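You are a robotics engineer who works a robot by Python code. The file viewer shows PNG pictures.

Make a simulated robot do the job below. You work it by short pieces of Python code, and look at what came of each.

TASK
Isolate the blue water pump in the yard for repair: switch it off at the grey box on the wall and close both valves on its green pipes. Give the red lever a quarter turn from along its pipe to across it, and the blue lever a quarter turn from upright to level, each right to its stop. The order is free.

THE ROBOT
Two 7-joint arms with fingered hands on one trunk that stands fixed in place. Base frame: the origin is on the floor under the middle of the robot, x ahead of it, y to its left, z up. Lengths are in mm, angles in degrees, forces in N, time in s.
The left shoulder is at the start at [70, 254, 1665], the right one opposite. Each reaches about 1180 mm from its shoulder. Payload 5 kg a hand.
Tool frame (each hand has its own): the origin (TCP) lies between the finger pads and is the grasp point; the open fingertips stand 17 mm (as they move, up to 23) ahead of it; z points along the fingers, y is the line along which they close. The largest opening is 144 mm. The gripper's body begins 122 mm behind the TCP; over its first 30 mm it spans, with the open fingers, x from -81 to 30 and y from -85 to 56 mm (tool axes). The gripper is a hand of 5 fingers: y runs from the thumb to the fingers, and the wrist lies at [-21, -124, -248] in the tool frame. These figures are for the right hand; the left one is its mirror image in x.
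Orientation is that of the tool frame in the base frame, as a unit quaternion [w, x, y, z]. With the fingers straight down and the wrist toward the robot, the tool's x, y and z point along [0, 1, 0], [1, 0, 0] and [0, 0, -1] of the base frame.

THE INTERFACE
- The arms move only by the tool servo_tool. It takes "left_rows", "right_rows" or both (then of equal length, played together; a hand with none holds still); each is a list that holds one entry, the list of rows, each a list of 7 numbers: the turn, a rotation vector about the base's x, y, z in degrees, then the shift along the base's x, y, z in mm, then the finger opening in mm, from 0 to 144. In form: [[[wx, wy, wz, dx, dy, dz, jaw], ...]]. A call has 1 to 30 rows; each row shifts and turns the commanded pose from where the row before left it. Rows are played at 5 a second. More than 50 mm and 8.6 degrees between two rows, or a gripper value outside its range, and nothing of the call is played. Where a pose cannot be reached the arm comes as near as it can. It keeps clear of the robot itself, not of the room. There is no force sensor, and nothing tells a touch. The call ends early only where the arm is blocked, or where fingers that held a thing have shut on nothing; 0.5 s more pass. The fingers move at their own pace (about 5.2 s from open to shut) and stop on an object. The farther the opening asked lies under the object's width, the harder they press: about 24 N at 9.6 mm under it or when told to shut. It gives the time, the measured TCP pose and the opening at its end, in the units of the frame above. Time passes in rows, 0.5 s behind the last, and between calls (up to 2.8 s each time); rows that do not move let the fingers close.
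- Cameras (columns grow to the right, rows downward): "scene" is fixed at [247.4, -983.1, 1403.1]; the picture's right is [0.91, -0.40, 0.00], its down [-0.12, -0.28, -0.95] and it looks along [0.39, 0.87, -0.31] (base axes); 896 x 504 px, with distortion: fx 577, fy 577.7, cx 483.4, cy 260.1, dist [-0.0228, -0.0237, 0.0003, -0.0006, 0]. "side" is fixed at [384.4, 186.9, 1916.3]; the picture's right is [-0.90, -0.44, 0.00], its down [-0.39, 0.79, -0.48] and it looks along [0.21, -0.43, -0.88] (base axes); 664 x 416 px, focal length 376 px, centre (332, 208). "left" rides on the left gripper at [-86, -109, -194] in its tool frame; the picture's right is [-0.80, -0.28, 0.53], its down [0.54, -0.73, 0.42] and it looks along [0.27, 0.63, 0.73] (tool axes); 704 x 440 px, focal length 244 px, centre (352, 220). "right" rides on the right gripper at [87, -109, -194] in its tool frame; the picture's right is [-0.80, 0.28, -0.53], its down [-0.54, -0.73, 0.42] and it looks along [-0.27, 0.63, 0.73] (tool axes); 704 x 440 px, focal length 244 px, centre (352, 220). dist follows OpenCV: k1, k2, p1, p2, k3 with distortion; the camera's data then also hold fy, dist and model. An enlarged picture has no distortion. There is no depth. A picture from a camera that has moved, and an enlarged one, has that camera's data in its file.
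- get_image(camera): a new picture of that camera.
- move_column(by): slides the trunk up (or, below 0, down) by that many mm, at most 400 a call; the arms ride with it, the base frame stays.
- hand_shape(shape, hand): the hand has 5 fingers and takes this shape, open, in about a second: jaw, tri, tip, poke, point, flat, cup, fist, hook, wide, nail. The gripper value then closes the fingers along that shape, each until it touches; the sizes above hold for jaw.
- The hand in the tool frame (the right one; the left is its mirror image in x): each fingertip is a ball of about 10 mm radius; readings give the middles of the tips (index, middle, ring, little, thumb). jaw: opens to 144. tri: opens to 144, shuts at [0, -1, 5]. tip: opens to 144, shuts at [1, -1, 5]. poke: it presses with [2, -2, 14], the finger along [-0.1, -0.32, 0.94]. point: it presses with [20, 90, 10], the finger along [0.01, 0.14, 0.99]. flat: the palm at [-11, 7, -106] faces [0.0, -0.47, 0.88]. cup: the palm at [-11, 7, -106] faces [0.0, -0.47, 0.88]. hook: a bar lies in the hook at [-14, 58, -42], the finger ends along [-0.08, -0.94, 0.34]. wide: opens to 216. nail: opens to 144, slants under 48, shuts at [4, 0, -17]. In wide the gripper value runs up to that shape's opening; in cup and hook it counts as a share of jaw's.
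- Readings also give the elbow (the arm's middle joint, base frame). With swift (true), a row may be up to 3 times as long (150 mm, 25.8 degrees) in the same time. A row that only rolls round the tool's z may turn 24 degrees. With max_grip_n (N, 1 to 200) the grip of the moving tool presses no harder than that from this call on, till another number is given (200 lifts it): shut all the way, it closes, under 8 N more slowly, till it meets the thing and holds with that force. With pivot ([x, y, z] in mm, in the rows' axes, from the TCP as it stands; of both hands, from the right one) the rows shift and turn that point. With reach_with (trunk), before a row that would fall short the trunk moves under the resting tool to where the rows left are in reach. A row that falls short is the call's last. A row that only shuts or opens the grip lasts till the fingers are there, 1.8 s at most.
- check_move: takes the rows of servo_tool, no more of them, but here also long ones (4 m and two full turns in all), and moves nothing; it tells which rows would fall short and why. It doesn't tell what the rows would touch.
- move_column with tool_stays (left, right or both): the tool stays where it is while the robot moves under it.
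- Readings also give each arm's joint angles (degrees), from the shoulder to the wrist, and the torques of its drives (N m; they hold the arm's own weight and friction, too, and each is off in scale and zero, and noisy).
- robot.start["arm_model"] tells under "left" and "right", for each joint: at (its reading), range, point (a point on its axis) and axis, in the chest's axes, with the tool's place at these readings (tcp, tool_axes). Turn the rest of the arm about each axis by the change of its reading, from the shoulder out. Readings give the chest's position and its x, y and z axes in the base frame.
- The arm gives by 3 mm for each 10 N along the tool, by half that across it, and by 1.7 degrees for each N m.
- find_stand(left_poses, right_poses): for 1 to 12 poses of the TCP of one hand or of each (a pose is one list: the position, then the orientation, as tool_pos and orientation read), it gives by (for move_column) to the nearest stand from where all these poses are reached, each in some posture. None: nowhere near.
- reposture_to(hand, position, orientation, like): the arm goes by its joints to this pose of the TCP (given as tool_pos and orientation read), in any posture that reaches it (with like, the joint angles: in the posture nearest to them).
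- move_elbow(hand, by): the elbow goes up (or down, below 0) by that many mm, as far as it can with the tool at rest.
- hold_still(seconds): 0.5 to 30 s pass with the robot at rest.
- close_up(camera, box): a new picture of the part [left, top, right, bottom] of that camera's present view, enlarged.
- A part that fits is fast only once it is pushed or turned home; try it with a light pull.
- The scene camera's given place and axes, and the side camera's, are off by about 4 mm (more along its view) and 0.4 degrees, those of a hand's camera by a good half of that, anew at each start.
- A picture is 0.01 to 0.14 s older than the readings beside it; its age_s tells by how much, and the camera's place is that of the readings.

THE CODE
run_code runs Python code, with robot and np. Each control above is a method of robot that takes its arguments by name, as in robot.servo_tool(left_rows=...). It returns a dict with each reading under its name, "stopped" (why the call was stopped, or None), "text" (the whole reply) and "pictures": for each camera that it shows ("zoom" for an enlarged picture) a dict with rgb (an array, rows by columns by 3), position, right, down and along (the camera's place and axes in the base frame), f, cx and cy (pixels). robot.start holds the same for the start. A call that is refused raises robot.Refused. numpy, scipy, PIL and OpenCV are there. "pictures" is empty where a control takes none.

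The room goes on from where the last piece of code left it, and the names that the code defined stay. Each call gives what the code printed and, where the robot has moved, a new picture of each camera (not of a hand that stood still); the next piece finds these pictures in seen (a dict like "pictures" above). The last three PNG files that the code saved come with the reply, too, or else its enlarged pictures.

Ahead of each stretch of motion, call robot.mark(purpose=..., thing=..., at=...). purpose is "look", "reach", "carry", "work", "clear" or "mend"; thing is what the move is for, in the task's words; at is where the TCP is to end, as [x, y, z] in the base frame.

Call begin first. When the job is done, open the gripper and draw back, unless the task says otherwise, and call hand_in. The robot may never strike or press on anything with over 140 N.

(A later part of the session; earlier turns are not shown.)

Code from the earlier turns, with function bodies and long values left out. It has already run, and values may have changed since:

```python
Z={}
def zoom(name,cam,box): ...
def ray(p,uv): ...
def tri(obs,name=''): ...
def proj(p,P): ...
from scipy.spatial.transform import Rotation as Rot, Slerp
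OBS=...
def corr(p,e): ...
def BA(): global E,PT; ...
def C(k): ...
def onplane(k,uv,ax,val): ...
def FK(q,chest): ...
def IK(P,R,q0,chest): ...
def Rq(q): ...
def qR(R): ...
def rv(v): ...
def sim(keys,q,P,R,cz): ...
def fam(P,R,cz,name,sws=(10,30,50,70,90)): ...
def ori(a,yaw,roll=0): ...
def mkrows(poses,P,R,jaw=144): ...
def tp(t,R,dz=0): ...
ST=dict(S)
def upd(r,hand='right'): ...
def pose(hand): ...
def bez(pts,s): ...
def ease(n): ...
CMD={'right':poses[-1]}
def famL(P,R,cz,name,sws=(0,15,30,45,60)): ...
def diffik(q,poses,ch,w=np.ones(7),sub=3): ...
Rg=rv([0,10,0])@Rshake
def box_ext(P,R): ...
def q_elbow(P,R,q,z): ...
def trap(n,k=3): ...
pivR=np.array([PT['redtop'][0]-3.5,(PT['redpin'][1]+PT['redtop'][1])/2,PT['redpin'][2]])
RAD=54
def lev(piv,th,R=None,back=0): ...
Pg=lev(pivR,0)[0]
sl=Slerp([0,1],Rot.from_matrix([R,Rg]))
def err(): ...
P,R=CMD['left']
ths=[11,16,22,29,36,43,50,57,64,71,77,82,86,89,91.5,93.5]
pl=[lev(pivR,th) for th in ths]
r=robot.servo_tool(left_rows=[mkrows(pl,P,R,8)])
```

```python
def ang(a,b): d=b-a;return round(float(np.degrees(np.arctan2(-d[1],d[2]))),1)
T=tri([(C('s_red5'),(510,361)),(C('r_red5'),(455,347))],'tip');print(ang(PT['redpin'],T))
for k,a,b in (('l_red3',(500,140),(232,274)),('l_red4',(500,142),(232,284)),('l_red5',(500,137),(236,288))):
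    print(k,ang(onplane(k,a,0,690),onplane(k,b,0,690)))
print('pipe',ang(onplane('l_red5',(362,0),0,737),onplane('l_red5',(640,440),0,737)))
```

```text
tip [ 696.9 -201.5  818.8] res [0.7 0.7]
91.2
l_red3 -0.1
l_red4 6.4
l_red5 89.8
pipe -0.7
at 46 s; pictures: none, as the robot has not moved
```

```python
P,R=CMD['left'];pl=[lev(pivR,95.5)]
r=robot.servo_tool(left_rows=[mkrows(pl,P,R,8)]);upd(r,'left');CMD['left']=pl[-1];print(r['left_fingertips']);err()
zoom('s_red6','scene',[480,360,580,440])
ch=np.array([8.5,-3.3,1264])
pivB=np.array([PT['bluetop'][0]-3.0,0.1,PT['bluepin'][2]])
for thm,ym,col in ((45,-60,-200),(35,-60,-200)):
    Pm2=np.array([630,ym,820.]);Rm2=rv([thm,0,0])@Rg
    pp=[lev(pivR,91,back=40),(Pm2,Rm2)]
    o=diffik(ST['left_joint angles'],pp,ch,sub=6)
    for a in o:print(*a)
    famL(Pm2,Rm2,1264,'mid',(0,10,20))
    q=q_elbow(Pm2,Rm2,o[-1][0],803);print(q,FK(q,ch)[2][3])
    pp=[lev(pivB-[0,0,col],0,back=40)]+[lev(pivB-[0,0,col],th) for th in (0,30,60,90)]
    for a in diffik(q,pp,ch,sub=6):print(*a)
```

```text
t 46.3 stopped None tcp [ 692.3 -185.3  816. ] w 11.7 q [52.1, -5.2, -93.2, 84.8, -0.4, -101.0, -85.0] elbow [433.3, 174.4, 980.9] 
 tau [26.51, -12.87, 13.78, 8.67, -0.7, -0.44, -0.03] 
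 index [ 696.3 -171.4  802.8] thumb [ 697.8 -185.1  837.1] chest [5.0, -4.0, 1263.3]
   left joints allow a turn about the tool's z of [40.0, -180.0]
[[-11.8, 14.4, 6.1], [12.0, 13.6, 5.4], [34.8, -5.4, -93.4], [52.8, -8.5, -99.9], [-1.2, -21.0, 5.7]]
pos err [ 0.4 -1.9  0.8] ang err [-0.3  0.2 -0.3]
s_red6 (506, 896, 3) {'position': array([ 247.4, -983.1, 1403.1]), 'right': array([ 0.9, -0.4,  0. ]), 'down': array([-0.1, -0.3, -1. ]), 'along': array([ 0.4,  0.9, -0.3]), 'f': 3630.6, 'cx': 153.7, 'cy': -628.4, 'age_s': 0.077}
[  49.8   -4.3  -93.5   89.8   -1.9 -102.9  -81.4] [424.8 182.8 964.7]
[ 39.9  24.4 -84.3 118.6 -11.7 -73.7 -53.8] [357.2 414.2 929.5]
mid wrist [389.4 -17.4 952.8] dist 522
   0 [  -2.2    1.7  -40.3  118.6  -17.4  -60.  -106.8] ok [162.6  60.   73.2] ok 0.0 elbow [ 81.5 243.9 795.2]
   10 [  3.5   7.8 -46.4 118.6 -17.5 -62.7 -97.1] ok [162.5  62.7  82.9] ok 0.0 elbow [125.4 290.3 799.7]
   20 [  9.9  13.1 -53.2 118.6 -17.  -65.3 -87.7] ok [163.   65.3  92.3] ok 0.0 elbow [173.  331.1 813. ]
[  5.5   9.5 -48.5 118.6 -17.4 -63.5 -94.1] [140.1 304.  803. ]
[ -3.2  20.4 -35.2 114.8   5.8 -18.2 -74.9] [ 76.1 396.3 817.4]
[  1.9  20.4 -36.1 110.6   8.2 -17.9 -74.3] [115.6 395.9 819.5]
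[  7.6  15.6 -43.  112.1  -5.8 -44.9 -85.3] [158.4 355.3 814.8]
[ 13.8   9.8 -52.2 106.  -19.1 -66.4 -96.9] [204.7 305.1 817.6]
[  19.1    4.7  -61.1   94.2  -30.9  -82.1 -108.1] [242.3 260.  827.6]
[  49.8   -4.3  -93.5   89.8   -1.9 -102.9  -81.4] [424.8 182.8 964.7]
[ 36.9  27.1 -82.  119.4 -15.3 -65.5 -46.6] [335.9 434.7 922.5]
mid wrist [389.4   5.  943.3] dist 516
   0 [  -4.     3.   -37.8  119.4  -11.3  -52.9 -103.2] ok [168.7  52.9  76.8] XX 0.0 elbow [ 68.  255.2 795. ]
   10 [  1.5   9.3 -44.  119.4 -13.2 -54.8 -92.4] ok [166.8  54.8  87.6] XX 0.0 elbow [110.1 303.7 799.4]
   20 [  7.7  14.9 -50.8 119.4 -14.5 -57.  -81.9] ok [165.5  57.   98.1] XX 0.0 elbow [156.5 346.4 812.5]
[  3.6  11.3 -46.3 119.4 -13.7 -55.6 -88.7] [125.9 319.3 803. ]
[ -3.   20.7 -35.6 114.8   4.8 -18.1 -73.6] [ 77.9 398.5 818.2]
[  2.1  20.7 -36.5 110.6   7.2 -17.8 -73. ] [117.2 398.1 820.4]
[  8.1  16.2 -43.7 112.1  -6.1 -45.  -84.1] [162.2 359.3 816.5]
[ 14.5  10.3 -53.  106.  -18.9 -66.7 -96. ] [209.3 308.8 819.5]
[  19.8    5.1  -62.    94.2  -30.3  -82.5 -107.4] [246.9 262.7 829.5]
at 46 s; pictures: scene, side, s_red6.png
```

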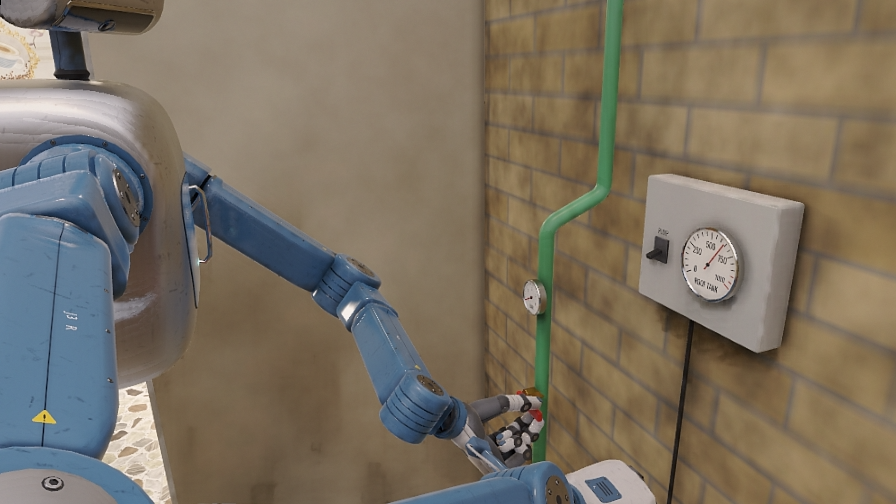

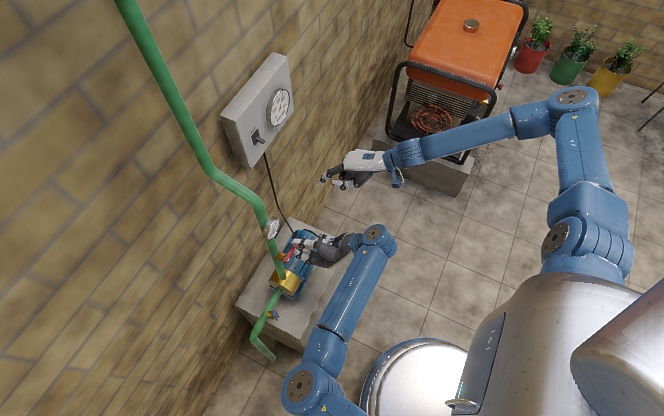

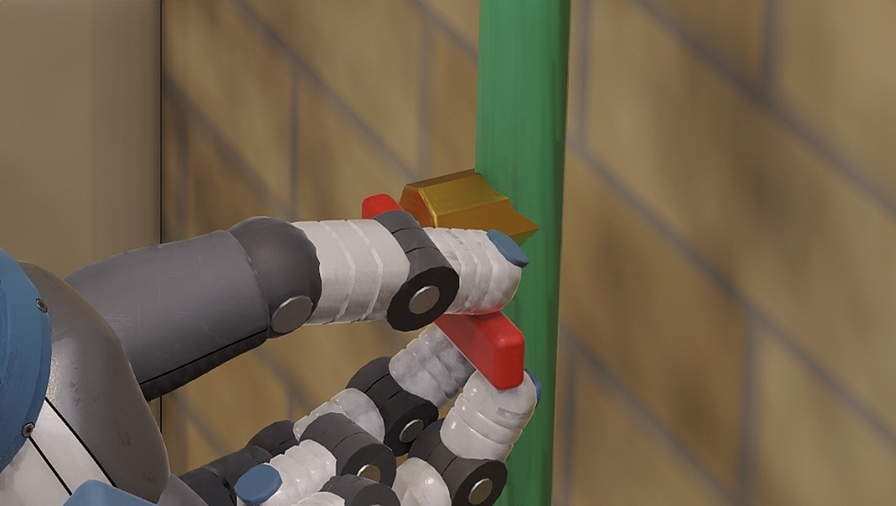

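```python
Pm2=np.array([628,-90,815.]);thm=52
robot.mark(purpose='clear',thing='red lever',at=Pm2.tolist())
P,R=CMD['left']
pl=[(P,R),(P+[-10,0,2],R),(P+[-32,0,4],R)]
a=pl[-1][0]
for s in (.1,.22,.36,.51,.66,.80,.92,1):
    pl.append((bez([a,[622,-180,818],Pm2],s),rv([95.5+(thm-95.5)*s,0,0])@Rg))
r=robot.servo_tool(left_rows=[mkrows(pl,P,R,46)]);upd(r,'left');CMD['left']=pl[-1];err()
assert r['stopped'] is None
robot.mark(purpose='reach',thing='blue lever',at=lev(pivB,0)[0].tolist())
r=robot.move_elbow(hand='left',by=float(797-ST['left_elbow'][2]));upd(r,'left')
r=robot.move_column(by=-200);upd(r,'left');print(r['right_tool_pos'])
zoom('s_red7','scene',[480,360,580,440])
```

```text
t 50.3 stopped None tcp [627.7 -92.8 813.5] w 44.3 q [38.8, 18.3, -83.5, 115.0, -11.7, -79.8, -61.3] elbow [360.4, 368.6, 913.1] 
 tau [25.63, -3.8, 14.39, 13.01, -2.5, 0.46, 0.13] 
 index [ 631.9 -103.3  779.1] thumb [631.7 -71.9 841.1] chest [5.3, -4.4, 1265.9]
   left joints allow a turn about the tool's z of [60.0, -180.0]
pos err [-0.3 -2.8 -1.5] ang err [ 0.3  0.1 -0.2]
t 52.5 stopped None tcp [627.4 -93.1 813.6] w 44.2 q [4.8, 3.4, -49.4, 115.0, -23.2, -67.3, -100.2] elbow [129.7, 254.5, 798.4] 
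 tau [16.0, -10.68, 3.55, 18.02, -1.16, 2.04, 0.13] 
 index [ 631.6 -103.8  779.3] thumb [631.4 -72.  841.1] chest [3.7, -3.5, 1264.2]
t 55.5 stopped None tcp [627.7 -91.1 614.2] w 44.2 q [4.6, 3.2, -49.2, 115.0, -23.4, -67.1, -100.5] elbow [130.2, 254.7, 599.7] 
 tau [15.23, -11.84, 3.58, 17.38, -1.17, 2.06, 0.16] 
 index [ 632.  -101.8  579.9] thumb [631.6 -70.  641.7] chest [2.6, -3.5, 1065.8]
[648.3, -452.9, 590.8]
s_red7 (506, 896, 3) {'position': array([ 247.4, -983.1, 1403.1]), 'right': array([ 0.9, -0.4,  0. ]), 'down': array([-0.1, -0.3, -1. ]), 'along': array([ 0.4,  0.9, -0.3]), 'f': 3630.6, 'cx': 153.7, 'cy': -628.4, 'age_s': 0.062}
at 55 s; pictures: scene, right, left, side, s_red7.png
```

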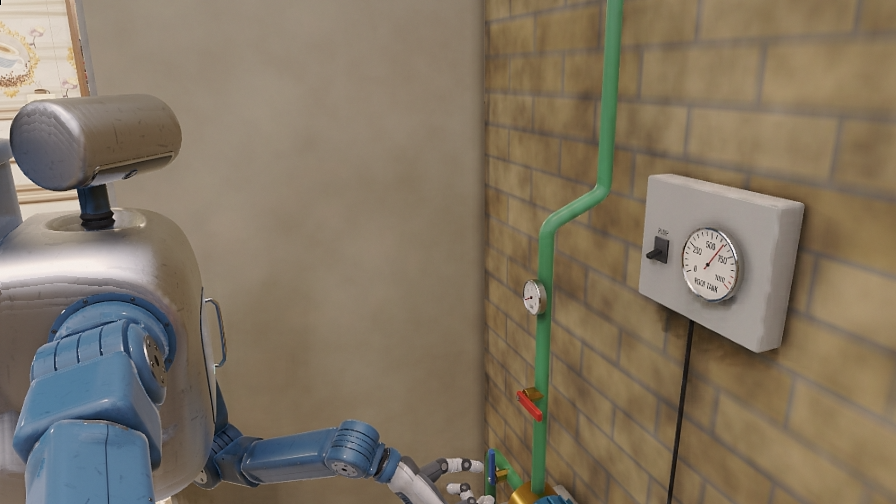

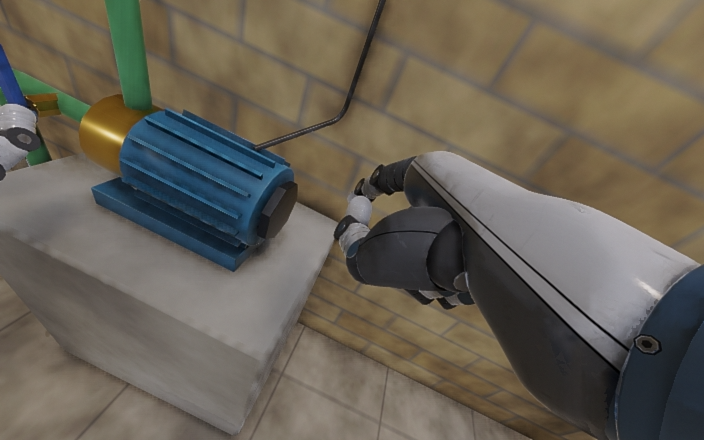

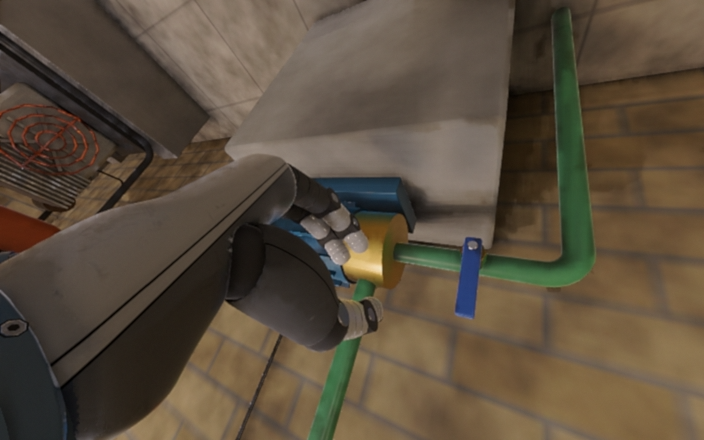

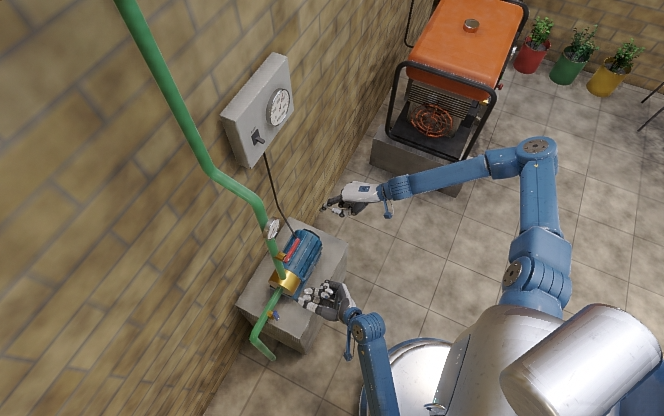

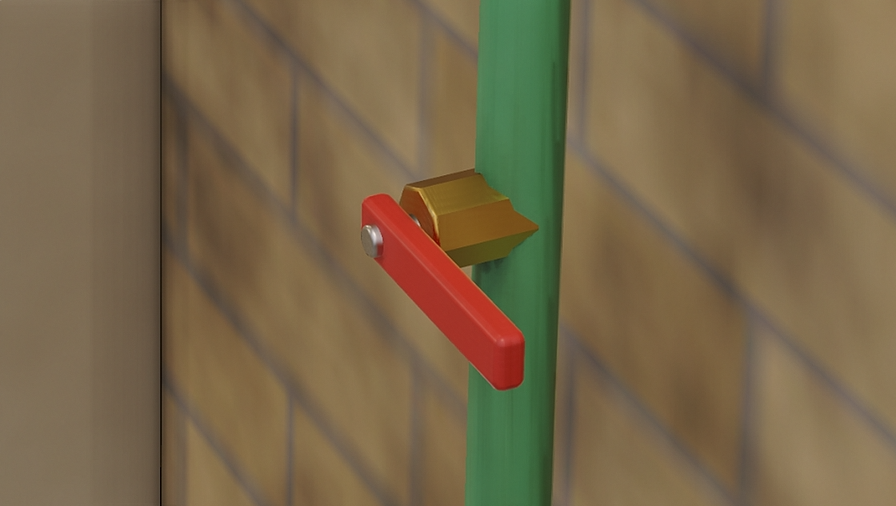

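```python
zoom('l_blue2','left',[400,225,540,330])
Z['l_b']=seen['left'];Z['r_b']=seen['right'];Z['d_b']=seen['side']
for n in ('bluepin','bluetop'):print(n,proj(C('l_blue2'),PT[n]))
tri([(C('l_b'),(225,149)),(C('r_b'),(259,362)),(C('d_b'),(347,243))],'plinth FR')
tri([(C('l_b'),(503,123)),(C('d_blue'),(560,395))],'plinth FL')
tri([(C('l_b'),(399,179)),(C('r_b'),(96,204))],'base plate bottom')
ch=np.array([4,-3.3,1065])
P,R=pose('left');sl=Slerp([0,1],Rot.from_matrix([R,Rg]));Pg=lev(pivB,0)[0]
pl=[(bez([P,[625,0,600],[630,0,597],Pg],s),sl(min(1,s*1.25)).as_matrix()) for s in trap(13,2)]
for a,p in zip(diffik(ST['left_joint angles'],pl,ch),pl):print(*a,p[0])
```

```text
l_blue2 (440, 704, 3) {'position': array([423.3,  17.5, 669.7]), 'right': array([ 0.4,  0.9, -0.3]), 'down': array([0.5, 0.1, 0.9]), 'along': array([ 0.8, -0.5, -0.4]), 'f': 1020.3, 'cx': -142.5, 'cy': -21.0, 'age_s': 0.029}
bluepin [356.6  76.2]
bluetop [320.  373.9]
plinth FR [ 603.3 -412.7  446.9] res [2.7 6.7 4.3]
plinth FL [595.5  19.9 465.6] res [0.6 0.6]
base plate bottom [ 680.7 -101.2  453.5] res [3.5 3.5]
[  4.3   4.4 -48.1 115.  -21.4 -65.1 -99.7] [126.4 261.8 600. ] [627.5 -83.1 612.9]
[  3.    6.5 -46.4 116.7 -18.6 -61.7 -98.1] [117.  279.9 599.6] [627.2 -68.4 610.6]
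[  1.3   9.3 -43.9 118.4 -14.5 -56.5 -95.7] [104.2 304.2 600.4] [627.3 -49.9 607.5]
[ -0.2  11.8 -41.6 119.4 -10.5 -51.1 -93.2] [ 93.1 324.9 602.3] [628.2 -35.  604.9]
[ -1.4  13.8 -39.5 119.7  -6.7 -45.6 -90.7] [ 83.8 342.  604.8] [630.2 -23.5 602.7]
[ -2.4  15.4 -37.6 119.3  -3.  -39.9 -88.4] [ 76.9 355.8 607.5] [633.4 -14.8 600.8]
[ -3.   16.7 -36.1 118.5   0.7 -34.3 -86.2] [ 72.7 366.7 610. ] [638.1  -8.5 599.3]
[ -3.2  17.6 -35.  117.1   4.4 -28.6 -84.1] [ 71.5 375.  612.1] [644.6  -4.4 598. ]
[ -3.   18.4 -34.2 115.3   8.  -23.  -82. ] [ 73.7 381.5 613.9] [653.   -1.8 597. ]
[ -2.2  18.9 -34.  113.2  11.  -18.4 -80.3] [ 80.3 385.7 615.3] [663.5  -0.5 596.2]
[ -0.5  19.  -34.2 111.8  11.8 -18.2 -80.1] [ 92.9 386.1 616. ] [676.4   0.  595.5]
[  0.7  19.  -34.5 110.6  12.4 -18.1 -80. ] [102.8 386.1 616.7] [686.4   0.1 595.1]
[  1.4  19.  -34.6 110.   12.7 -18.  -79.9] [108.1 386.1 617.2] [691.9   0.1 594.9]
at 55 s; pictures: l_blue2.png
```

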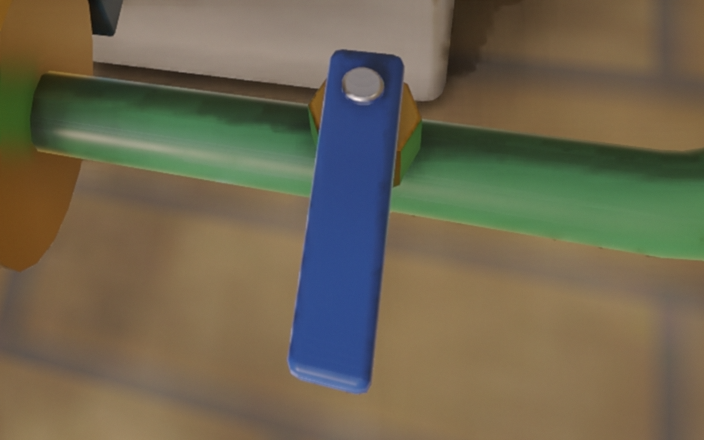

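```python
zoom('l_pl','left',[370,100,540,240])
zoom('r_pl','right',[60,165,290,380])
zoom('d_pl','side',[260,260,350,345])
```

```text
l_pl (440, 704, 3) {'position': array([423.3,  17.5, 669.7]), 'right': array([ 0.4,  0.9, -0.3]), 'down': array([0.5, 0.1, 0.9]), 'along': array([ 0.8, -0.5, -0.4]), 'f': 765.2, 'cx': 28.3, 'cy': 377.1, 'age_s': 0.029}
r_pl (440, 704, 3) {'position': array([ 487. , -435.3,  763.8]), 'right': array([ 0.3, -0.9,  0.4]), 'down': array([-0.5, -0.4, -0.7]), 'along': array([ 0.8,  0. , -0.6]), 'f': 498.3, 'cx': 714.2, 'cy': 112.6, 'age_s': 0.023}
d_pl (416, 664, 3) {'position': array([ 384.4,  186.9, 1916.3]), 'right': array([-0.9, -0.4,  0. ]), 'down': array([-0.4,  0.8, -0.5]), 'along': array([ 0.2, -0.4, -0.9]), 'f': 1838.8, 'cx': 464.1, 'cy': -254.5, 'age_s': 0.1}
at 55 s; pictures: l_pl.png, r_pl.png, d_pl.png
```

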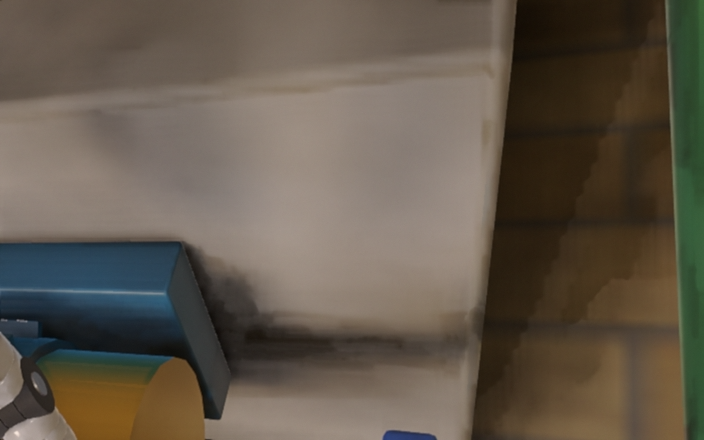

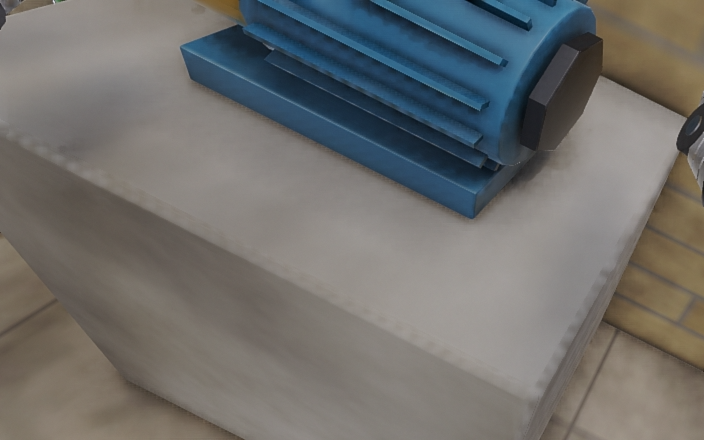

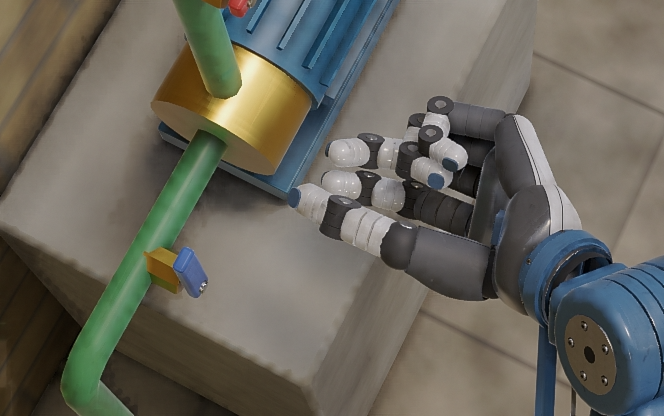

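```python
tri([(C('l_pl'),(181,242)),(C('r_pl'),(190,81))],'foot bottom')
tri([(C('l_pl'),(168,293)),(C('r_pl'),(181,47))],'foot top')
print(onplane('l_pl',(495,68),2,452),onplane('l_pl',(100,98),2,452))
pip=tri([(C('s_red3'),(367,213)),(C('d_red3'),(527,35))],'PIP at width 45')
print('tool',Rg.T@(pip-lev(pivR,0)[0]))
pip2=onplane('d_red4',(521,35),2,pip[2]-8);print('tool shut',lev(pivR,8)[1].T@(pip2-lev(pivR,8)[0]))
print(onplane('l_blue2',(363,84),0,687.8),onplane('l_blue2',(329,385),0,694.9))
```

```text
foot bottom [681.  -99.5 450.5] res [2.9 2.9]
foot top [682.6 -98.9 478.2] res [2.4 2.4]
[605.3  17.3 452. ] [ 600.1 -109.8  452. ]
PIP at width 45 [ 650.7 -197.2  904.6] res [1.1 1.1]
tool [ 22.6  67.5 -45.8]
tool shut [ 24.   57.9 -43.1]
[687.8   1.9 542.8] [694.9   2.1 616.8]
at 55 s; pictures: none, as the robot has not moved
```

```python
pivB=np.array([691.8,1.0,541.8]);Pg=lev(pivB,0)[0]
robot.mark(purpose='reach',thing='blue lever',at=Pg.tolist())
P,R=pose('left');sl=Slerp([0,1],Rot.from_matrix([R,Rg]))
pl=[(bez([P,[625,1,601],[630,1,598],Pg],s),sl(min(1,s*1.25)).as_matrix()) for s in trap(13,2)]
r=robot.servo_tool(left_rows=[mkrows(pl,P,R,46)]);upd(r,'left');CMD['left']=pl[-1];err()
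zoom('l_blue3','left',[290,200,450,320])
zoom('d_blue3','side',[238,282,308,332])
```

```text
t 59.3 stopped None tcp [692.7  -0.9 596.7] w 44.2 q [3.1, 21.6, -37.7, 111.2, 3.0, -18.2, -68.0] elbow [122.5, 405.8, 625.0] 
 tau [17.86, 2.18, 7.74, 18.58, 0.08, 2.95, 0.32] 
 index [697.2 -34.5 583.9] thumb [696.4  33.8 597.1] chest [3.6, -2.9, 1064.8]
   left joints allow a turn about the tool's z of [170.0, -100.0]
pos err [ 0.9 -1.9  0.9] ang err [0.1 0.1 0.2]
l_blue3 (440, 704, 3) {'position': array([486.5, 107.5, 547.7]), 'right': array([ 0.4,  0.3, -0.9]), 'down': array([0.5, 0.7, 0.5]), 'along': array([ 0.8, -0.6,  0.1]), 'f': 892.7, 'cx': 286.0, 'cy': 73.3, 'age_s': 0.042}
d_blue3 (416, 664, 3) {'position': array([ 384.4,  186.9, 1916.3]), 'right': array([-0.9, -0.4,  0. ]), 'down': array([-0.4,  0.8, -0.5]), 'along': array([ 0.2, -0.4, -0.9]), 'f': 3125.9, 'cx': 822.9, 'cy': -615.7, 'age_s': 0.113}
at 59 s; pictures: scene, left, side, l_blue3.png, d_blue3.png
```

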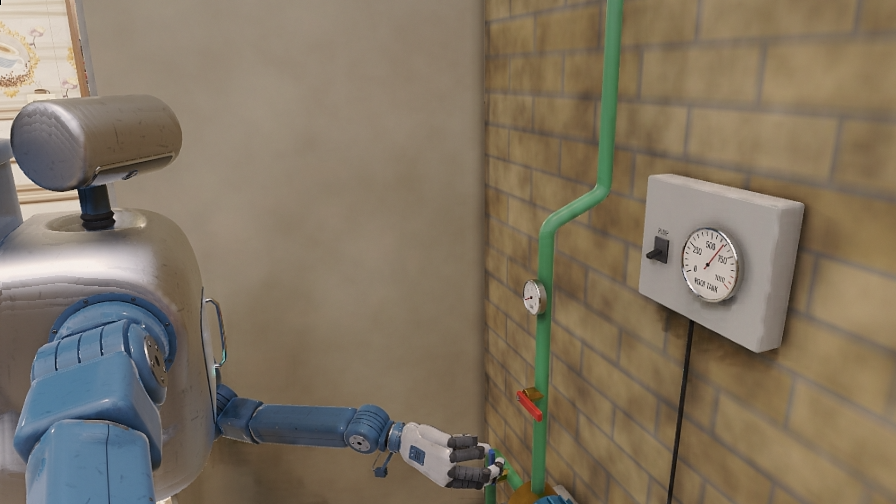

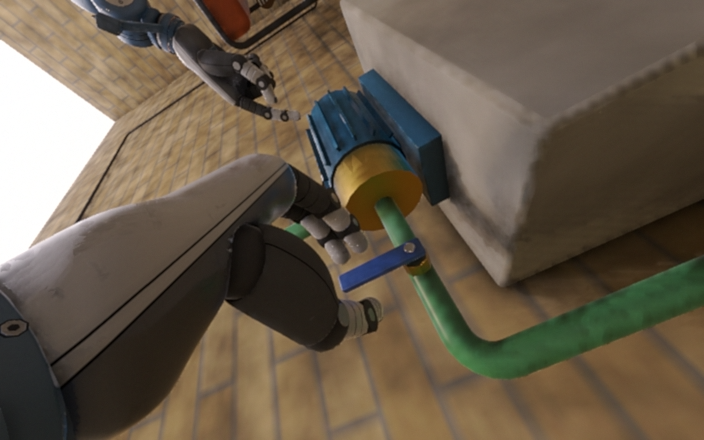

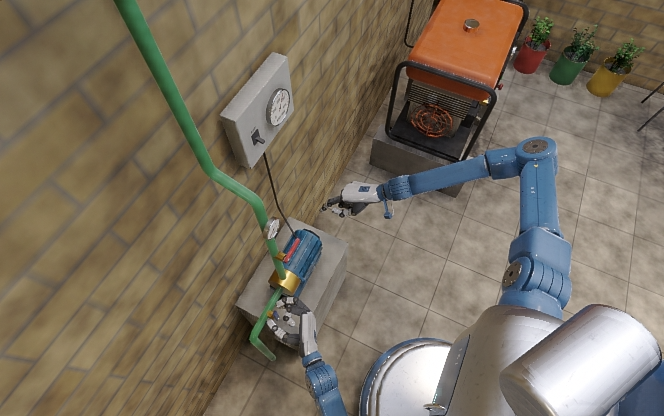

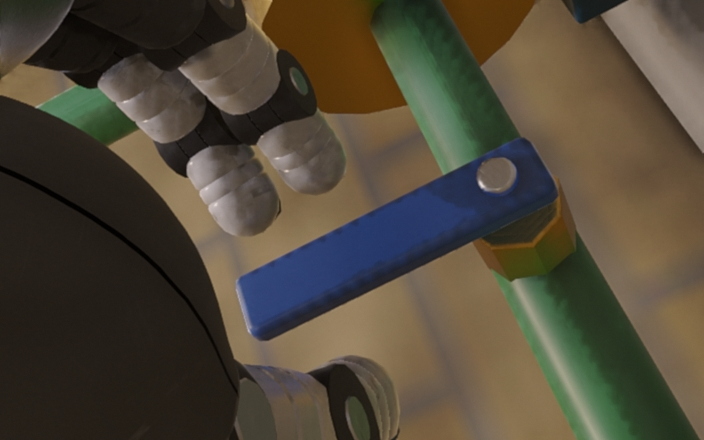

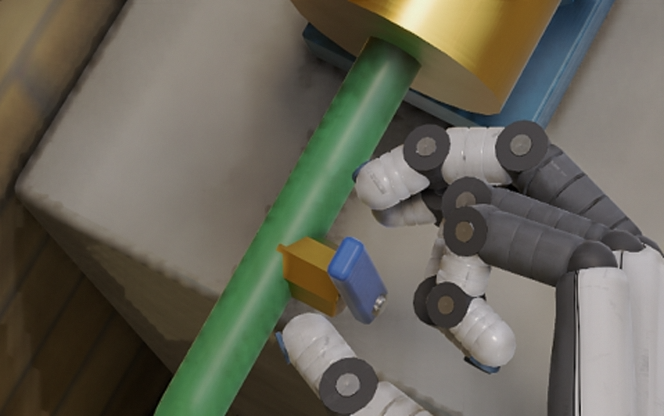

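```python
o=diffik(ST['left_joint angles'],[lev(pivB,th) for th in (0,4,8,15,30,60,90)],ch)
print([a[1][1].round() for a in o])
assert max(a[1][1] for a in o[1:])<o[0][1][1]+1
robot.mark(purpose='work',thing='blue lever',at=lev(pivB,90)[0].tolist())
P,R=CMD['left']
r=robot.servo_tool(left_rows=[[[0,0,0,0.4,1.3,-2.7,8],[0,0,0,0,0,0,8]]]);upd(r,'left');print(r['left_fingertips'])
pl=[lev(pivB,th) for th in (2,5,8)]
r=robot.servo_tool(left_rows=[mkrows(pl,P,R,8)]);upd(r,'left');CMD['left']=pl[-1];print(r['left_fingertips']);err()
zoom('l_blue4','left',[290,200,450,320])
zoom('d_blue4','side',[238,282,308,332])
```

```text
[np.float64(407.0), np.float64(405.0), np.float64(402.0), np.float64(395.0), np.float64(376.0), np.float64(324.0), np.float64(274.0)]
t 60.1 stopped None tcp [693.3   1.6 591.8] w 13.1 q [3.1, 21.7, -37.7, 110.8, 3.1, -17.7, -67.9] elbow [123.2, 409.0, 625.3] 
 tau [17.47, 3.59, 9.28, 18.9, -0.19, 2.66, 0.19] 
 index [697.2 -16.4 579.3] thumb [698.1  20.8 590.7] chest [3.6, -3.0, 1064.8]
   left joints allow a turn about the tool's z of [170.0, -100.0]
[[-11.6, 18.0, 6.0], [11.6, 18.2, 5.9], [35.4, -9.5, -78.5], [50.5, -11.4, -88.4], [-0.3, -19.2, 5.0]]
t 61.2 stopped None tcp [693.6  -6.7 594.2] w 13.8 q [4.7, 20.8, -39.4, 111.8, 0.6, -25.3, -71.3] elbow [132.3, 399.5, 623.8] 
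 tau [19.71, 1.74, 7.86, 19.97, 0.14, 3.07, 0.26] 
 index [697.6 -20.7 578.9] thumb [696.9  11.6 595.6] chest [3.6, -2.8, 1064.9]
   left joints allow a turn about the tool's z of [160.0, -100.0]
[[-12.3, 16.0, 6.3], [12.7, 16.4, 5.0], [34.7, -9.2, -90.2], [52.1, -9.4, -97.7], [-0.5, -18.3, 3.5]]
pos err [ 1.8 -0.2 -1.1] ang err [-0.2  0.2  0.1]
l_blue4 (440, 704, 3) {'position': array([487.3, 107.3, 557.9]), 'right': array([ 0.4,  0.4, -0.8]), 'down': array([0.5, 0.7, 0.6]), 'along': array([ 0.8, -0.6,  0. ]), 'f': 892.7, 'cx': 286.0, 'cy': 73.3, 'age_s': 0.029}
d_blue4 (416, 664, 3) {'position': array([ 384.4,  186.9, 1916.3]), 'right': array([-0.9, -0.4,  0. ]), 'down': array([-0.4,  0.8, -0.5]), 'along': array([ 0.2, -0.4, -0.9]), 'f': 3125.9, 'cx': 822.9, 'cy': -615.7, 'age_s': 0.067}
at 61 s; pictures: scene, left, side, l_blue4.png, d_blue4.png
```

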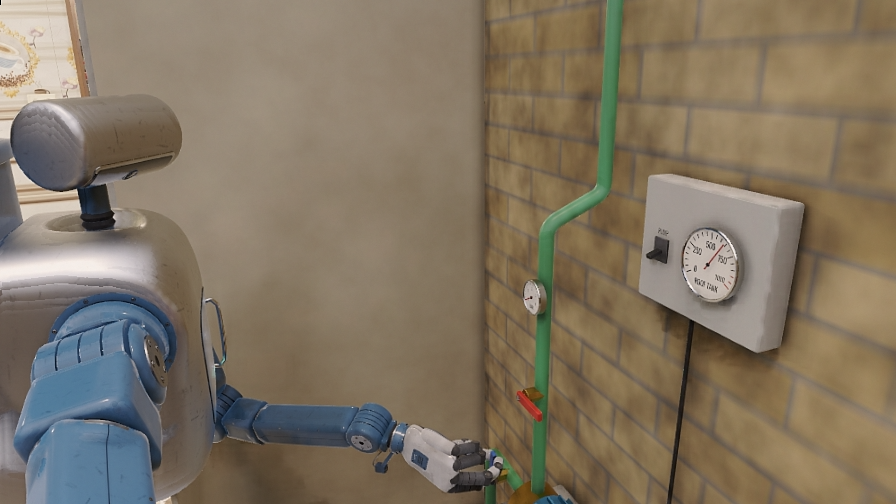

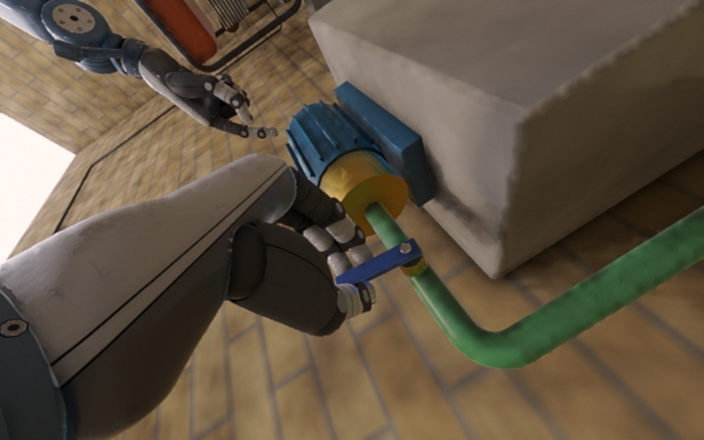

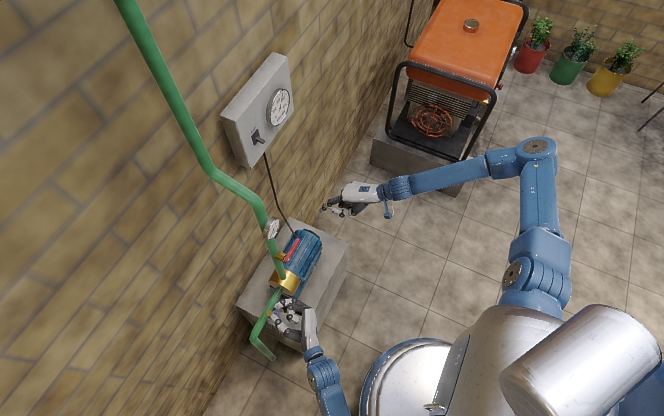

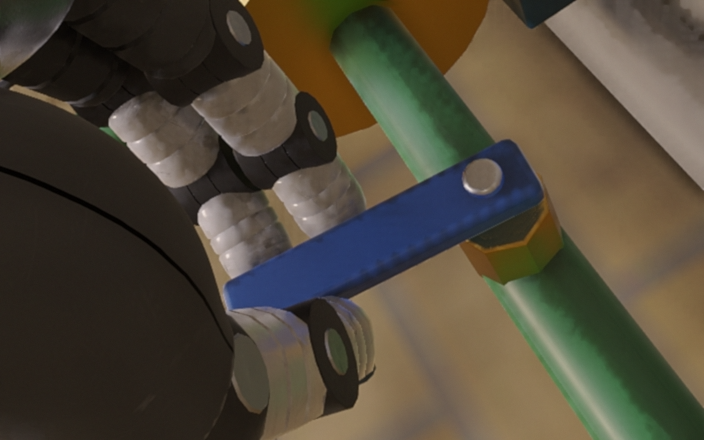

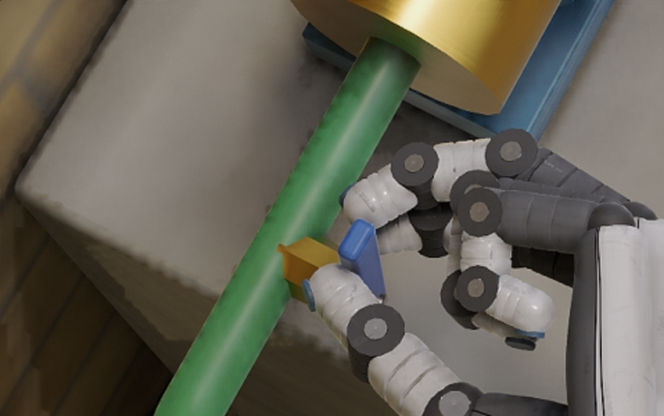

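```python
print('ring knuckle',onplane('d_blue4',(458,211),2,642))
P,R=CMD['left']
ths=[11,16,22,29,36,43,50,57,64,71,77,82,86,89.5,92.5,95]
pl=[lev(pivB,th) for th in ths]
r=robot.servo_tool(left_rows=[mkrows(pl,P,R,8)]);upd(r,'left');CMD['left']=pl[-1];print(r['left_fingertips']);err()
zoom('l_blue5','left',[290,200,450,320])
zoom('r_blue5','right',[0,70,160,220])
zoom('d_blue5','side',[248,280,318,330])
```

```text
ring knuckle [656.6 -32.5 642. ]
t 64.9 stopped None tcp [692.5 -53.9 537.5] w 11.3 q [22.9, 5.3, -66.1, 92.1, -30.6, -86.0, -106.7] elbow [264.5, 265.5, 638.9] 
 tau [18.79, -10.32, 7.08, 13.46, -0.27, 0.22, -0.13] 
 index [696.2 -39.3 524.3] thumb [697.2 -53.2 558.1] chest [2.2, -2.9, 1064.3]
   left joints allow a turn about the tool's z of [100.0, -90.0]
[[-12.6, 14.5, 5.9], [11.8, 14.5, 5.0], [35.4, -5.9, -93.2], [52.6, -8.1, -99.4], [-1.6, -20.4, 5.2]]
pos err [ 0.7 -1.1  0.4] ang err [-0.  -0.5  0.1]
l_blue5 (440, 704, 3) {'position': array([486.5, -12.1, 648.8]), 'right': array([0.4, 0.8, 0.4]), 'down': array([ 0.5, -0.5,  0.7]), 'along': array([ 0.8, -0.1, -0.6]), 'f': 892.7, 'cx': 286.0, 'cy': 73.3, 'age_s': 0.042}
r_blue5 (440, 704, 3) {'position': array([ 485.9, -433.8,  764.4]), 'right': array([ 0.3, -0.9,  0.4]), 'down': array([-0.5, -0.4, -0.7]), 'along': array([ 0.8,  0. , -0.6]), 'f': 714.2, 'cx': 1032.5, 'cy': 440.0, 'age_s': 0.036}
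d_blue5 (416, 664, 3) {'position': array([ 384.4,  186.9, 1916.3]), 'right': array([-0.9, -0.4,  0. ]), 'down': array([-0.4,  0.8, -0.5]), 'along': array([ 0.2, -0.4, -0.9]), 'f': 3125.9, 'cx': 739.7, 'cy': -599.0, 'age_s': 0.113}
at 65 s; pictures: scene, left, side, l_blue5.png, r_blue5.png, d_blue5.png
```

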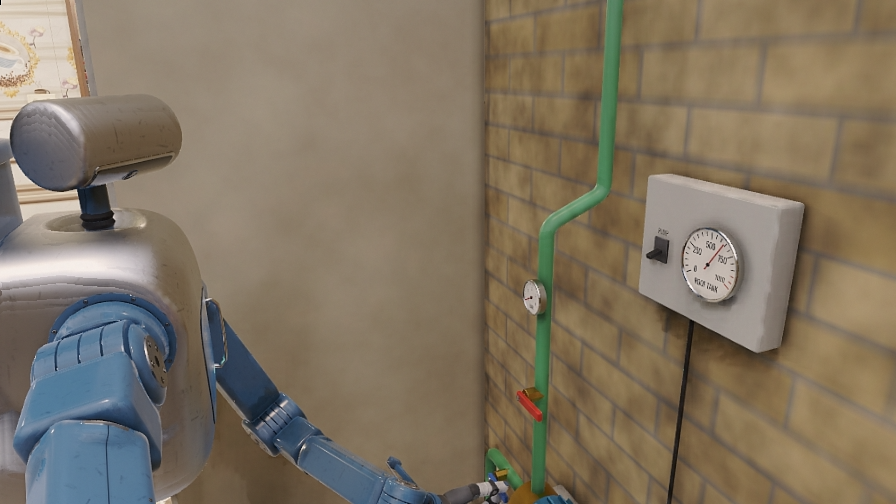

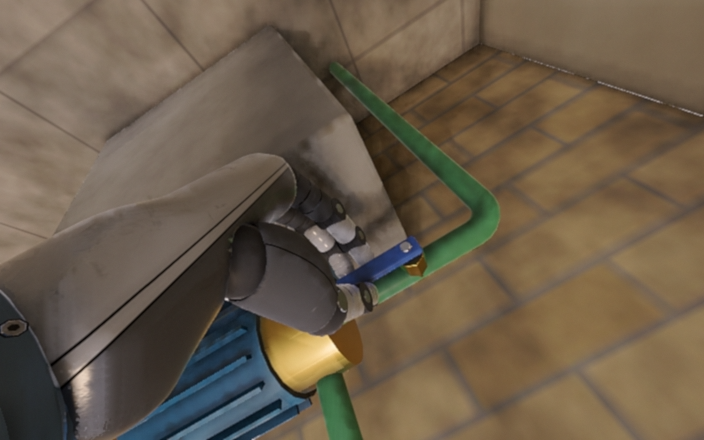

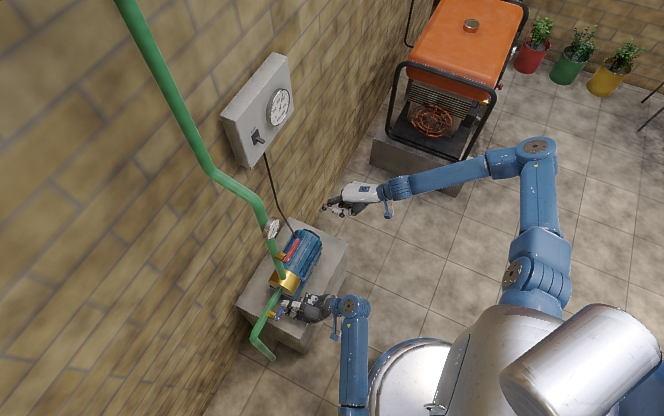

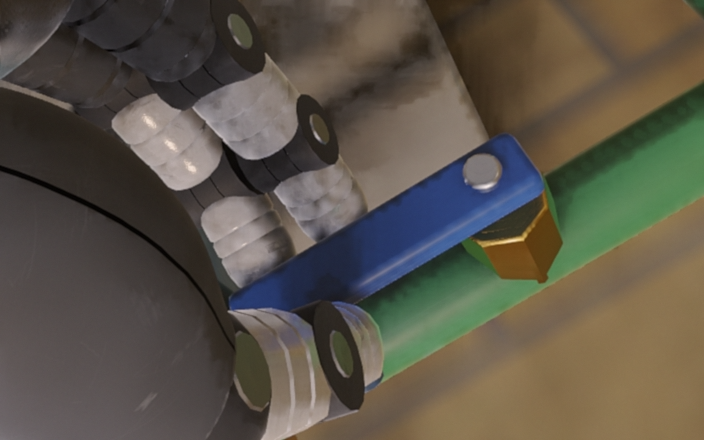

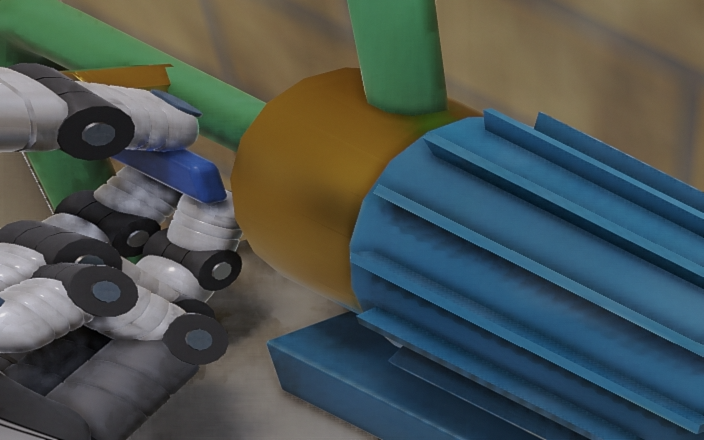

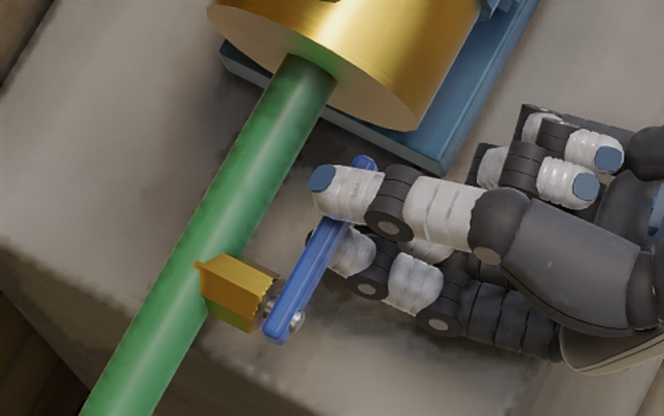

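```python
a=ang(onplane('l_blue5',(500,135),0,689.5),onplane('l_blue5',(236,291),0,689.5));print('blue angle',a)
assert a>89
P,R=CMD['left'];end=P+[-135,15,80]
robot.mark(purpose='clear',thing='blue lever',at=end.tolist())
pl=[(P,R),(P+[-8,0,3],R),(P+[-28,0,5],R)]
b=pl[-1][0]
pl+=[(bez([b,P+[-90,0,10],end],s),rv([-12*s,0,0])@R) for s in (.2,.42,.64,.82,.94,1)]
rows=mkrows(pl,P,R,38)
for i,w in zip(range(5,9),(48,58,66,70)):rows[i][6]=w
r=robot.servo_tool(left_rows=[rows]);upd(r,'left');CMD['left']=pl[-1];err()
zoom('s_fin','scene',[440,370,640,504])
zoom('l_fin','left',[300,150,500,290])
zoom('s_fin2','scene',[505,200,765,340])
```

```text
blue angle 90.3
t 68.2 stopped None tcp [557.  -38.6 613.6] w 66.8 q [13.7, 10.7, -68.0, 118.1, -33.0, -95.3, -105.0] elbow [191.6, 309.6, 614.9] 
 tau [15.93, -8.09, 6.86, 15.85, -2.26, 0.51, 0.11] 
 index [560.4 -29.5 567.3] thumb [560.4 -31.9 658. ] chest [2.2, -2.9, 1064.2]
   left joints allow a turn about the tool's z of [80.0, -90.0]
pos err [ 0.2 -0.8 -3.5] ang err [-0.3  0.1  0. ]
s_fin (506, 896, 3) {'position': array([ 247.4, -983.1, 1403.1]), 'right': array([ 0.9, -0.4,  0. ]), 'down': array([-0.1, -0.3, -1. ]), 'along': array([ 0.4,  0.9, -0.3]), 'f': 2152.7, 'cx': 234.5, 'cy': -410.0, 'age_s': 0.053}
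l_fin (440, 704, 3) {'position': array([350.7,  24.7, 717.9]), 'right': array([0.4, 0.9, 0.2]), 'down': array([ 0.5, -0.4,  0.8]), 'along': array([ 0.8, -0.2, -0.6]), 'f': 765.2, 'cx': 201.1, 'cy': 220.0, 'age_s': 0.02}
s_fin2 (506, 896, 3) {'position': array([ 247.4, -983.1, 1403.1]), 'right': array([ 0.9, -0.4,  0. ]), 'down': array([-0.1, -0.3, -1. ]), 'along': array([ 0.4,  0.9, -0.3]), 'f': 1969.8, 'cx': -73.8, 'cy': 218.8, 'age_s': 0.053}
at 68 s; pictures: scene, left, side, s_fin.png, l_fin.png, s_fin2.png
```

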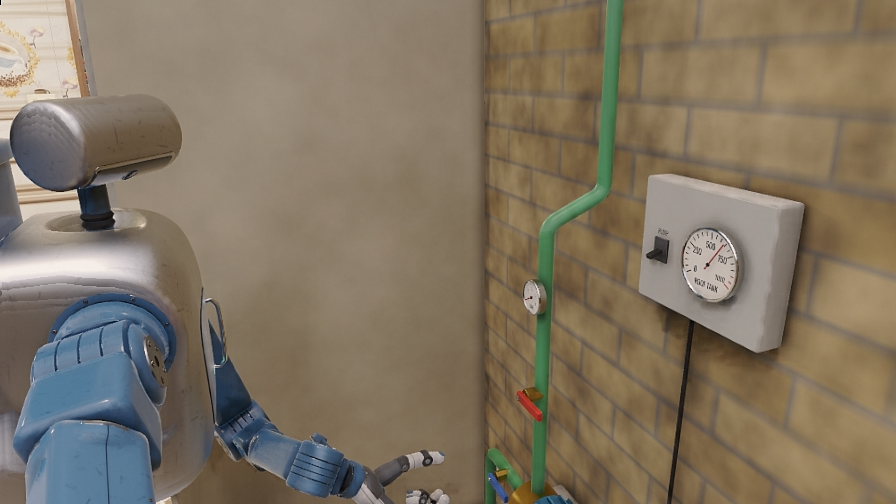

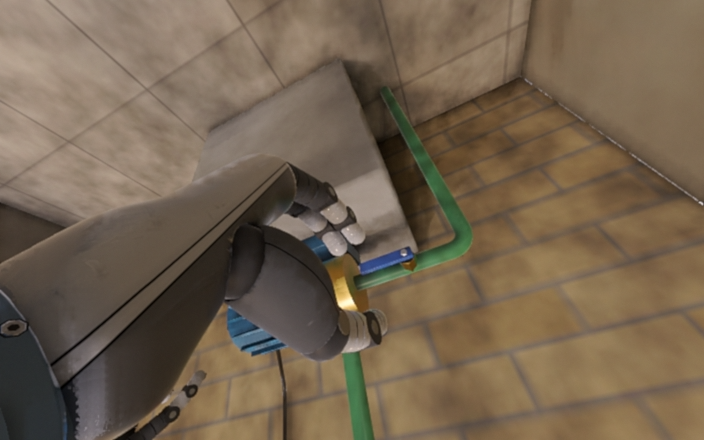

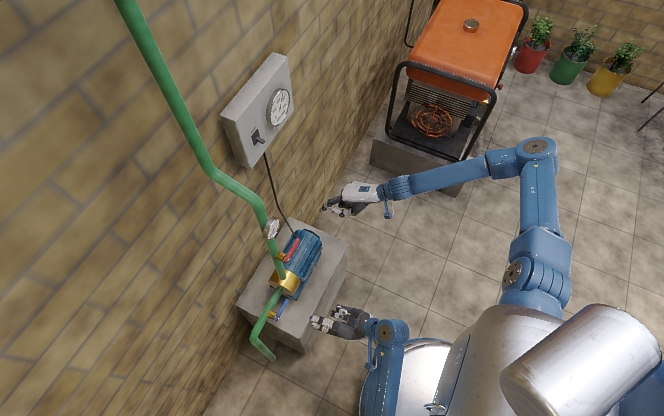

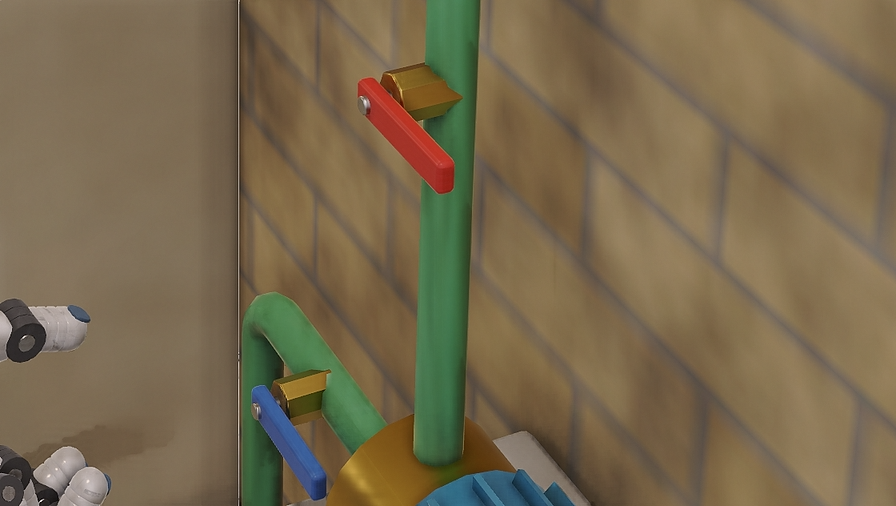

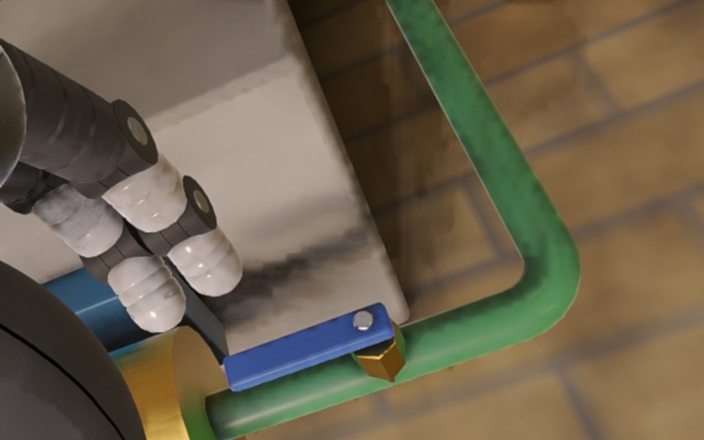

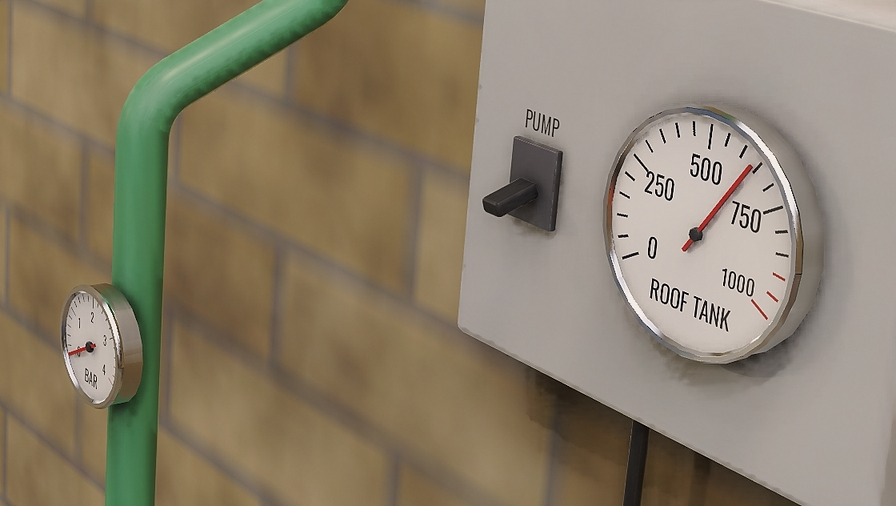

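```python
print('blue',ang(onplane('l_fin',(376,304),0,689.5),onplane('l_fin',(226,356),0,689.5)))
print('blue scene',ang(onplane('s_fin',(255,411),0,687.7),onplane('s_fin',(318,485),0,694.9)))
print('red scene',ang(onplane('s_red7',(369,242),0,688.2),onplane('s_red7',(512,363),0,695.4)))
for n,x in (('redpin',695.4),('bluepin',694.9)):
    p=PT[n];print(n,proj(C('s_fin'),p),[proj(C('s_fin'),np.array([x,p[1],p[2]])+rv([t,0,0])@[0,0,74.2]) for t in (85,90)])
```

```text
blue 90.8
blue scene 90.4
red scene 89.3
redpin [361.9 105.4] [array([446.3, 166.2]), array([446.2, 178.3])]
bluepin [255.4 411.1] [array([320.5, 477.9]), array([320.6, 487.6])]
at 68 s; pictures: none, as the robot has not moved
```

Request:
hand_in()

```text
Handed in.
```

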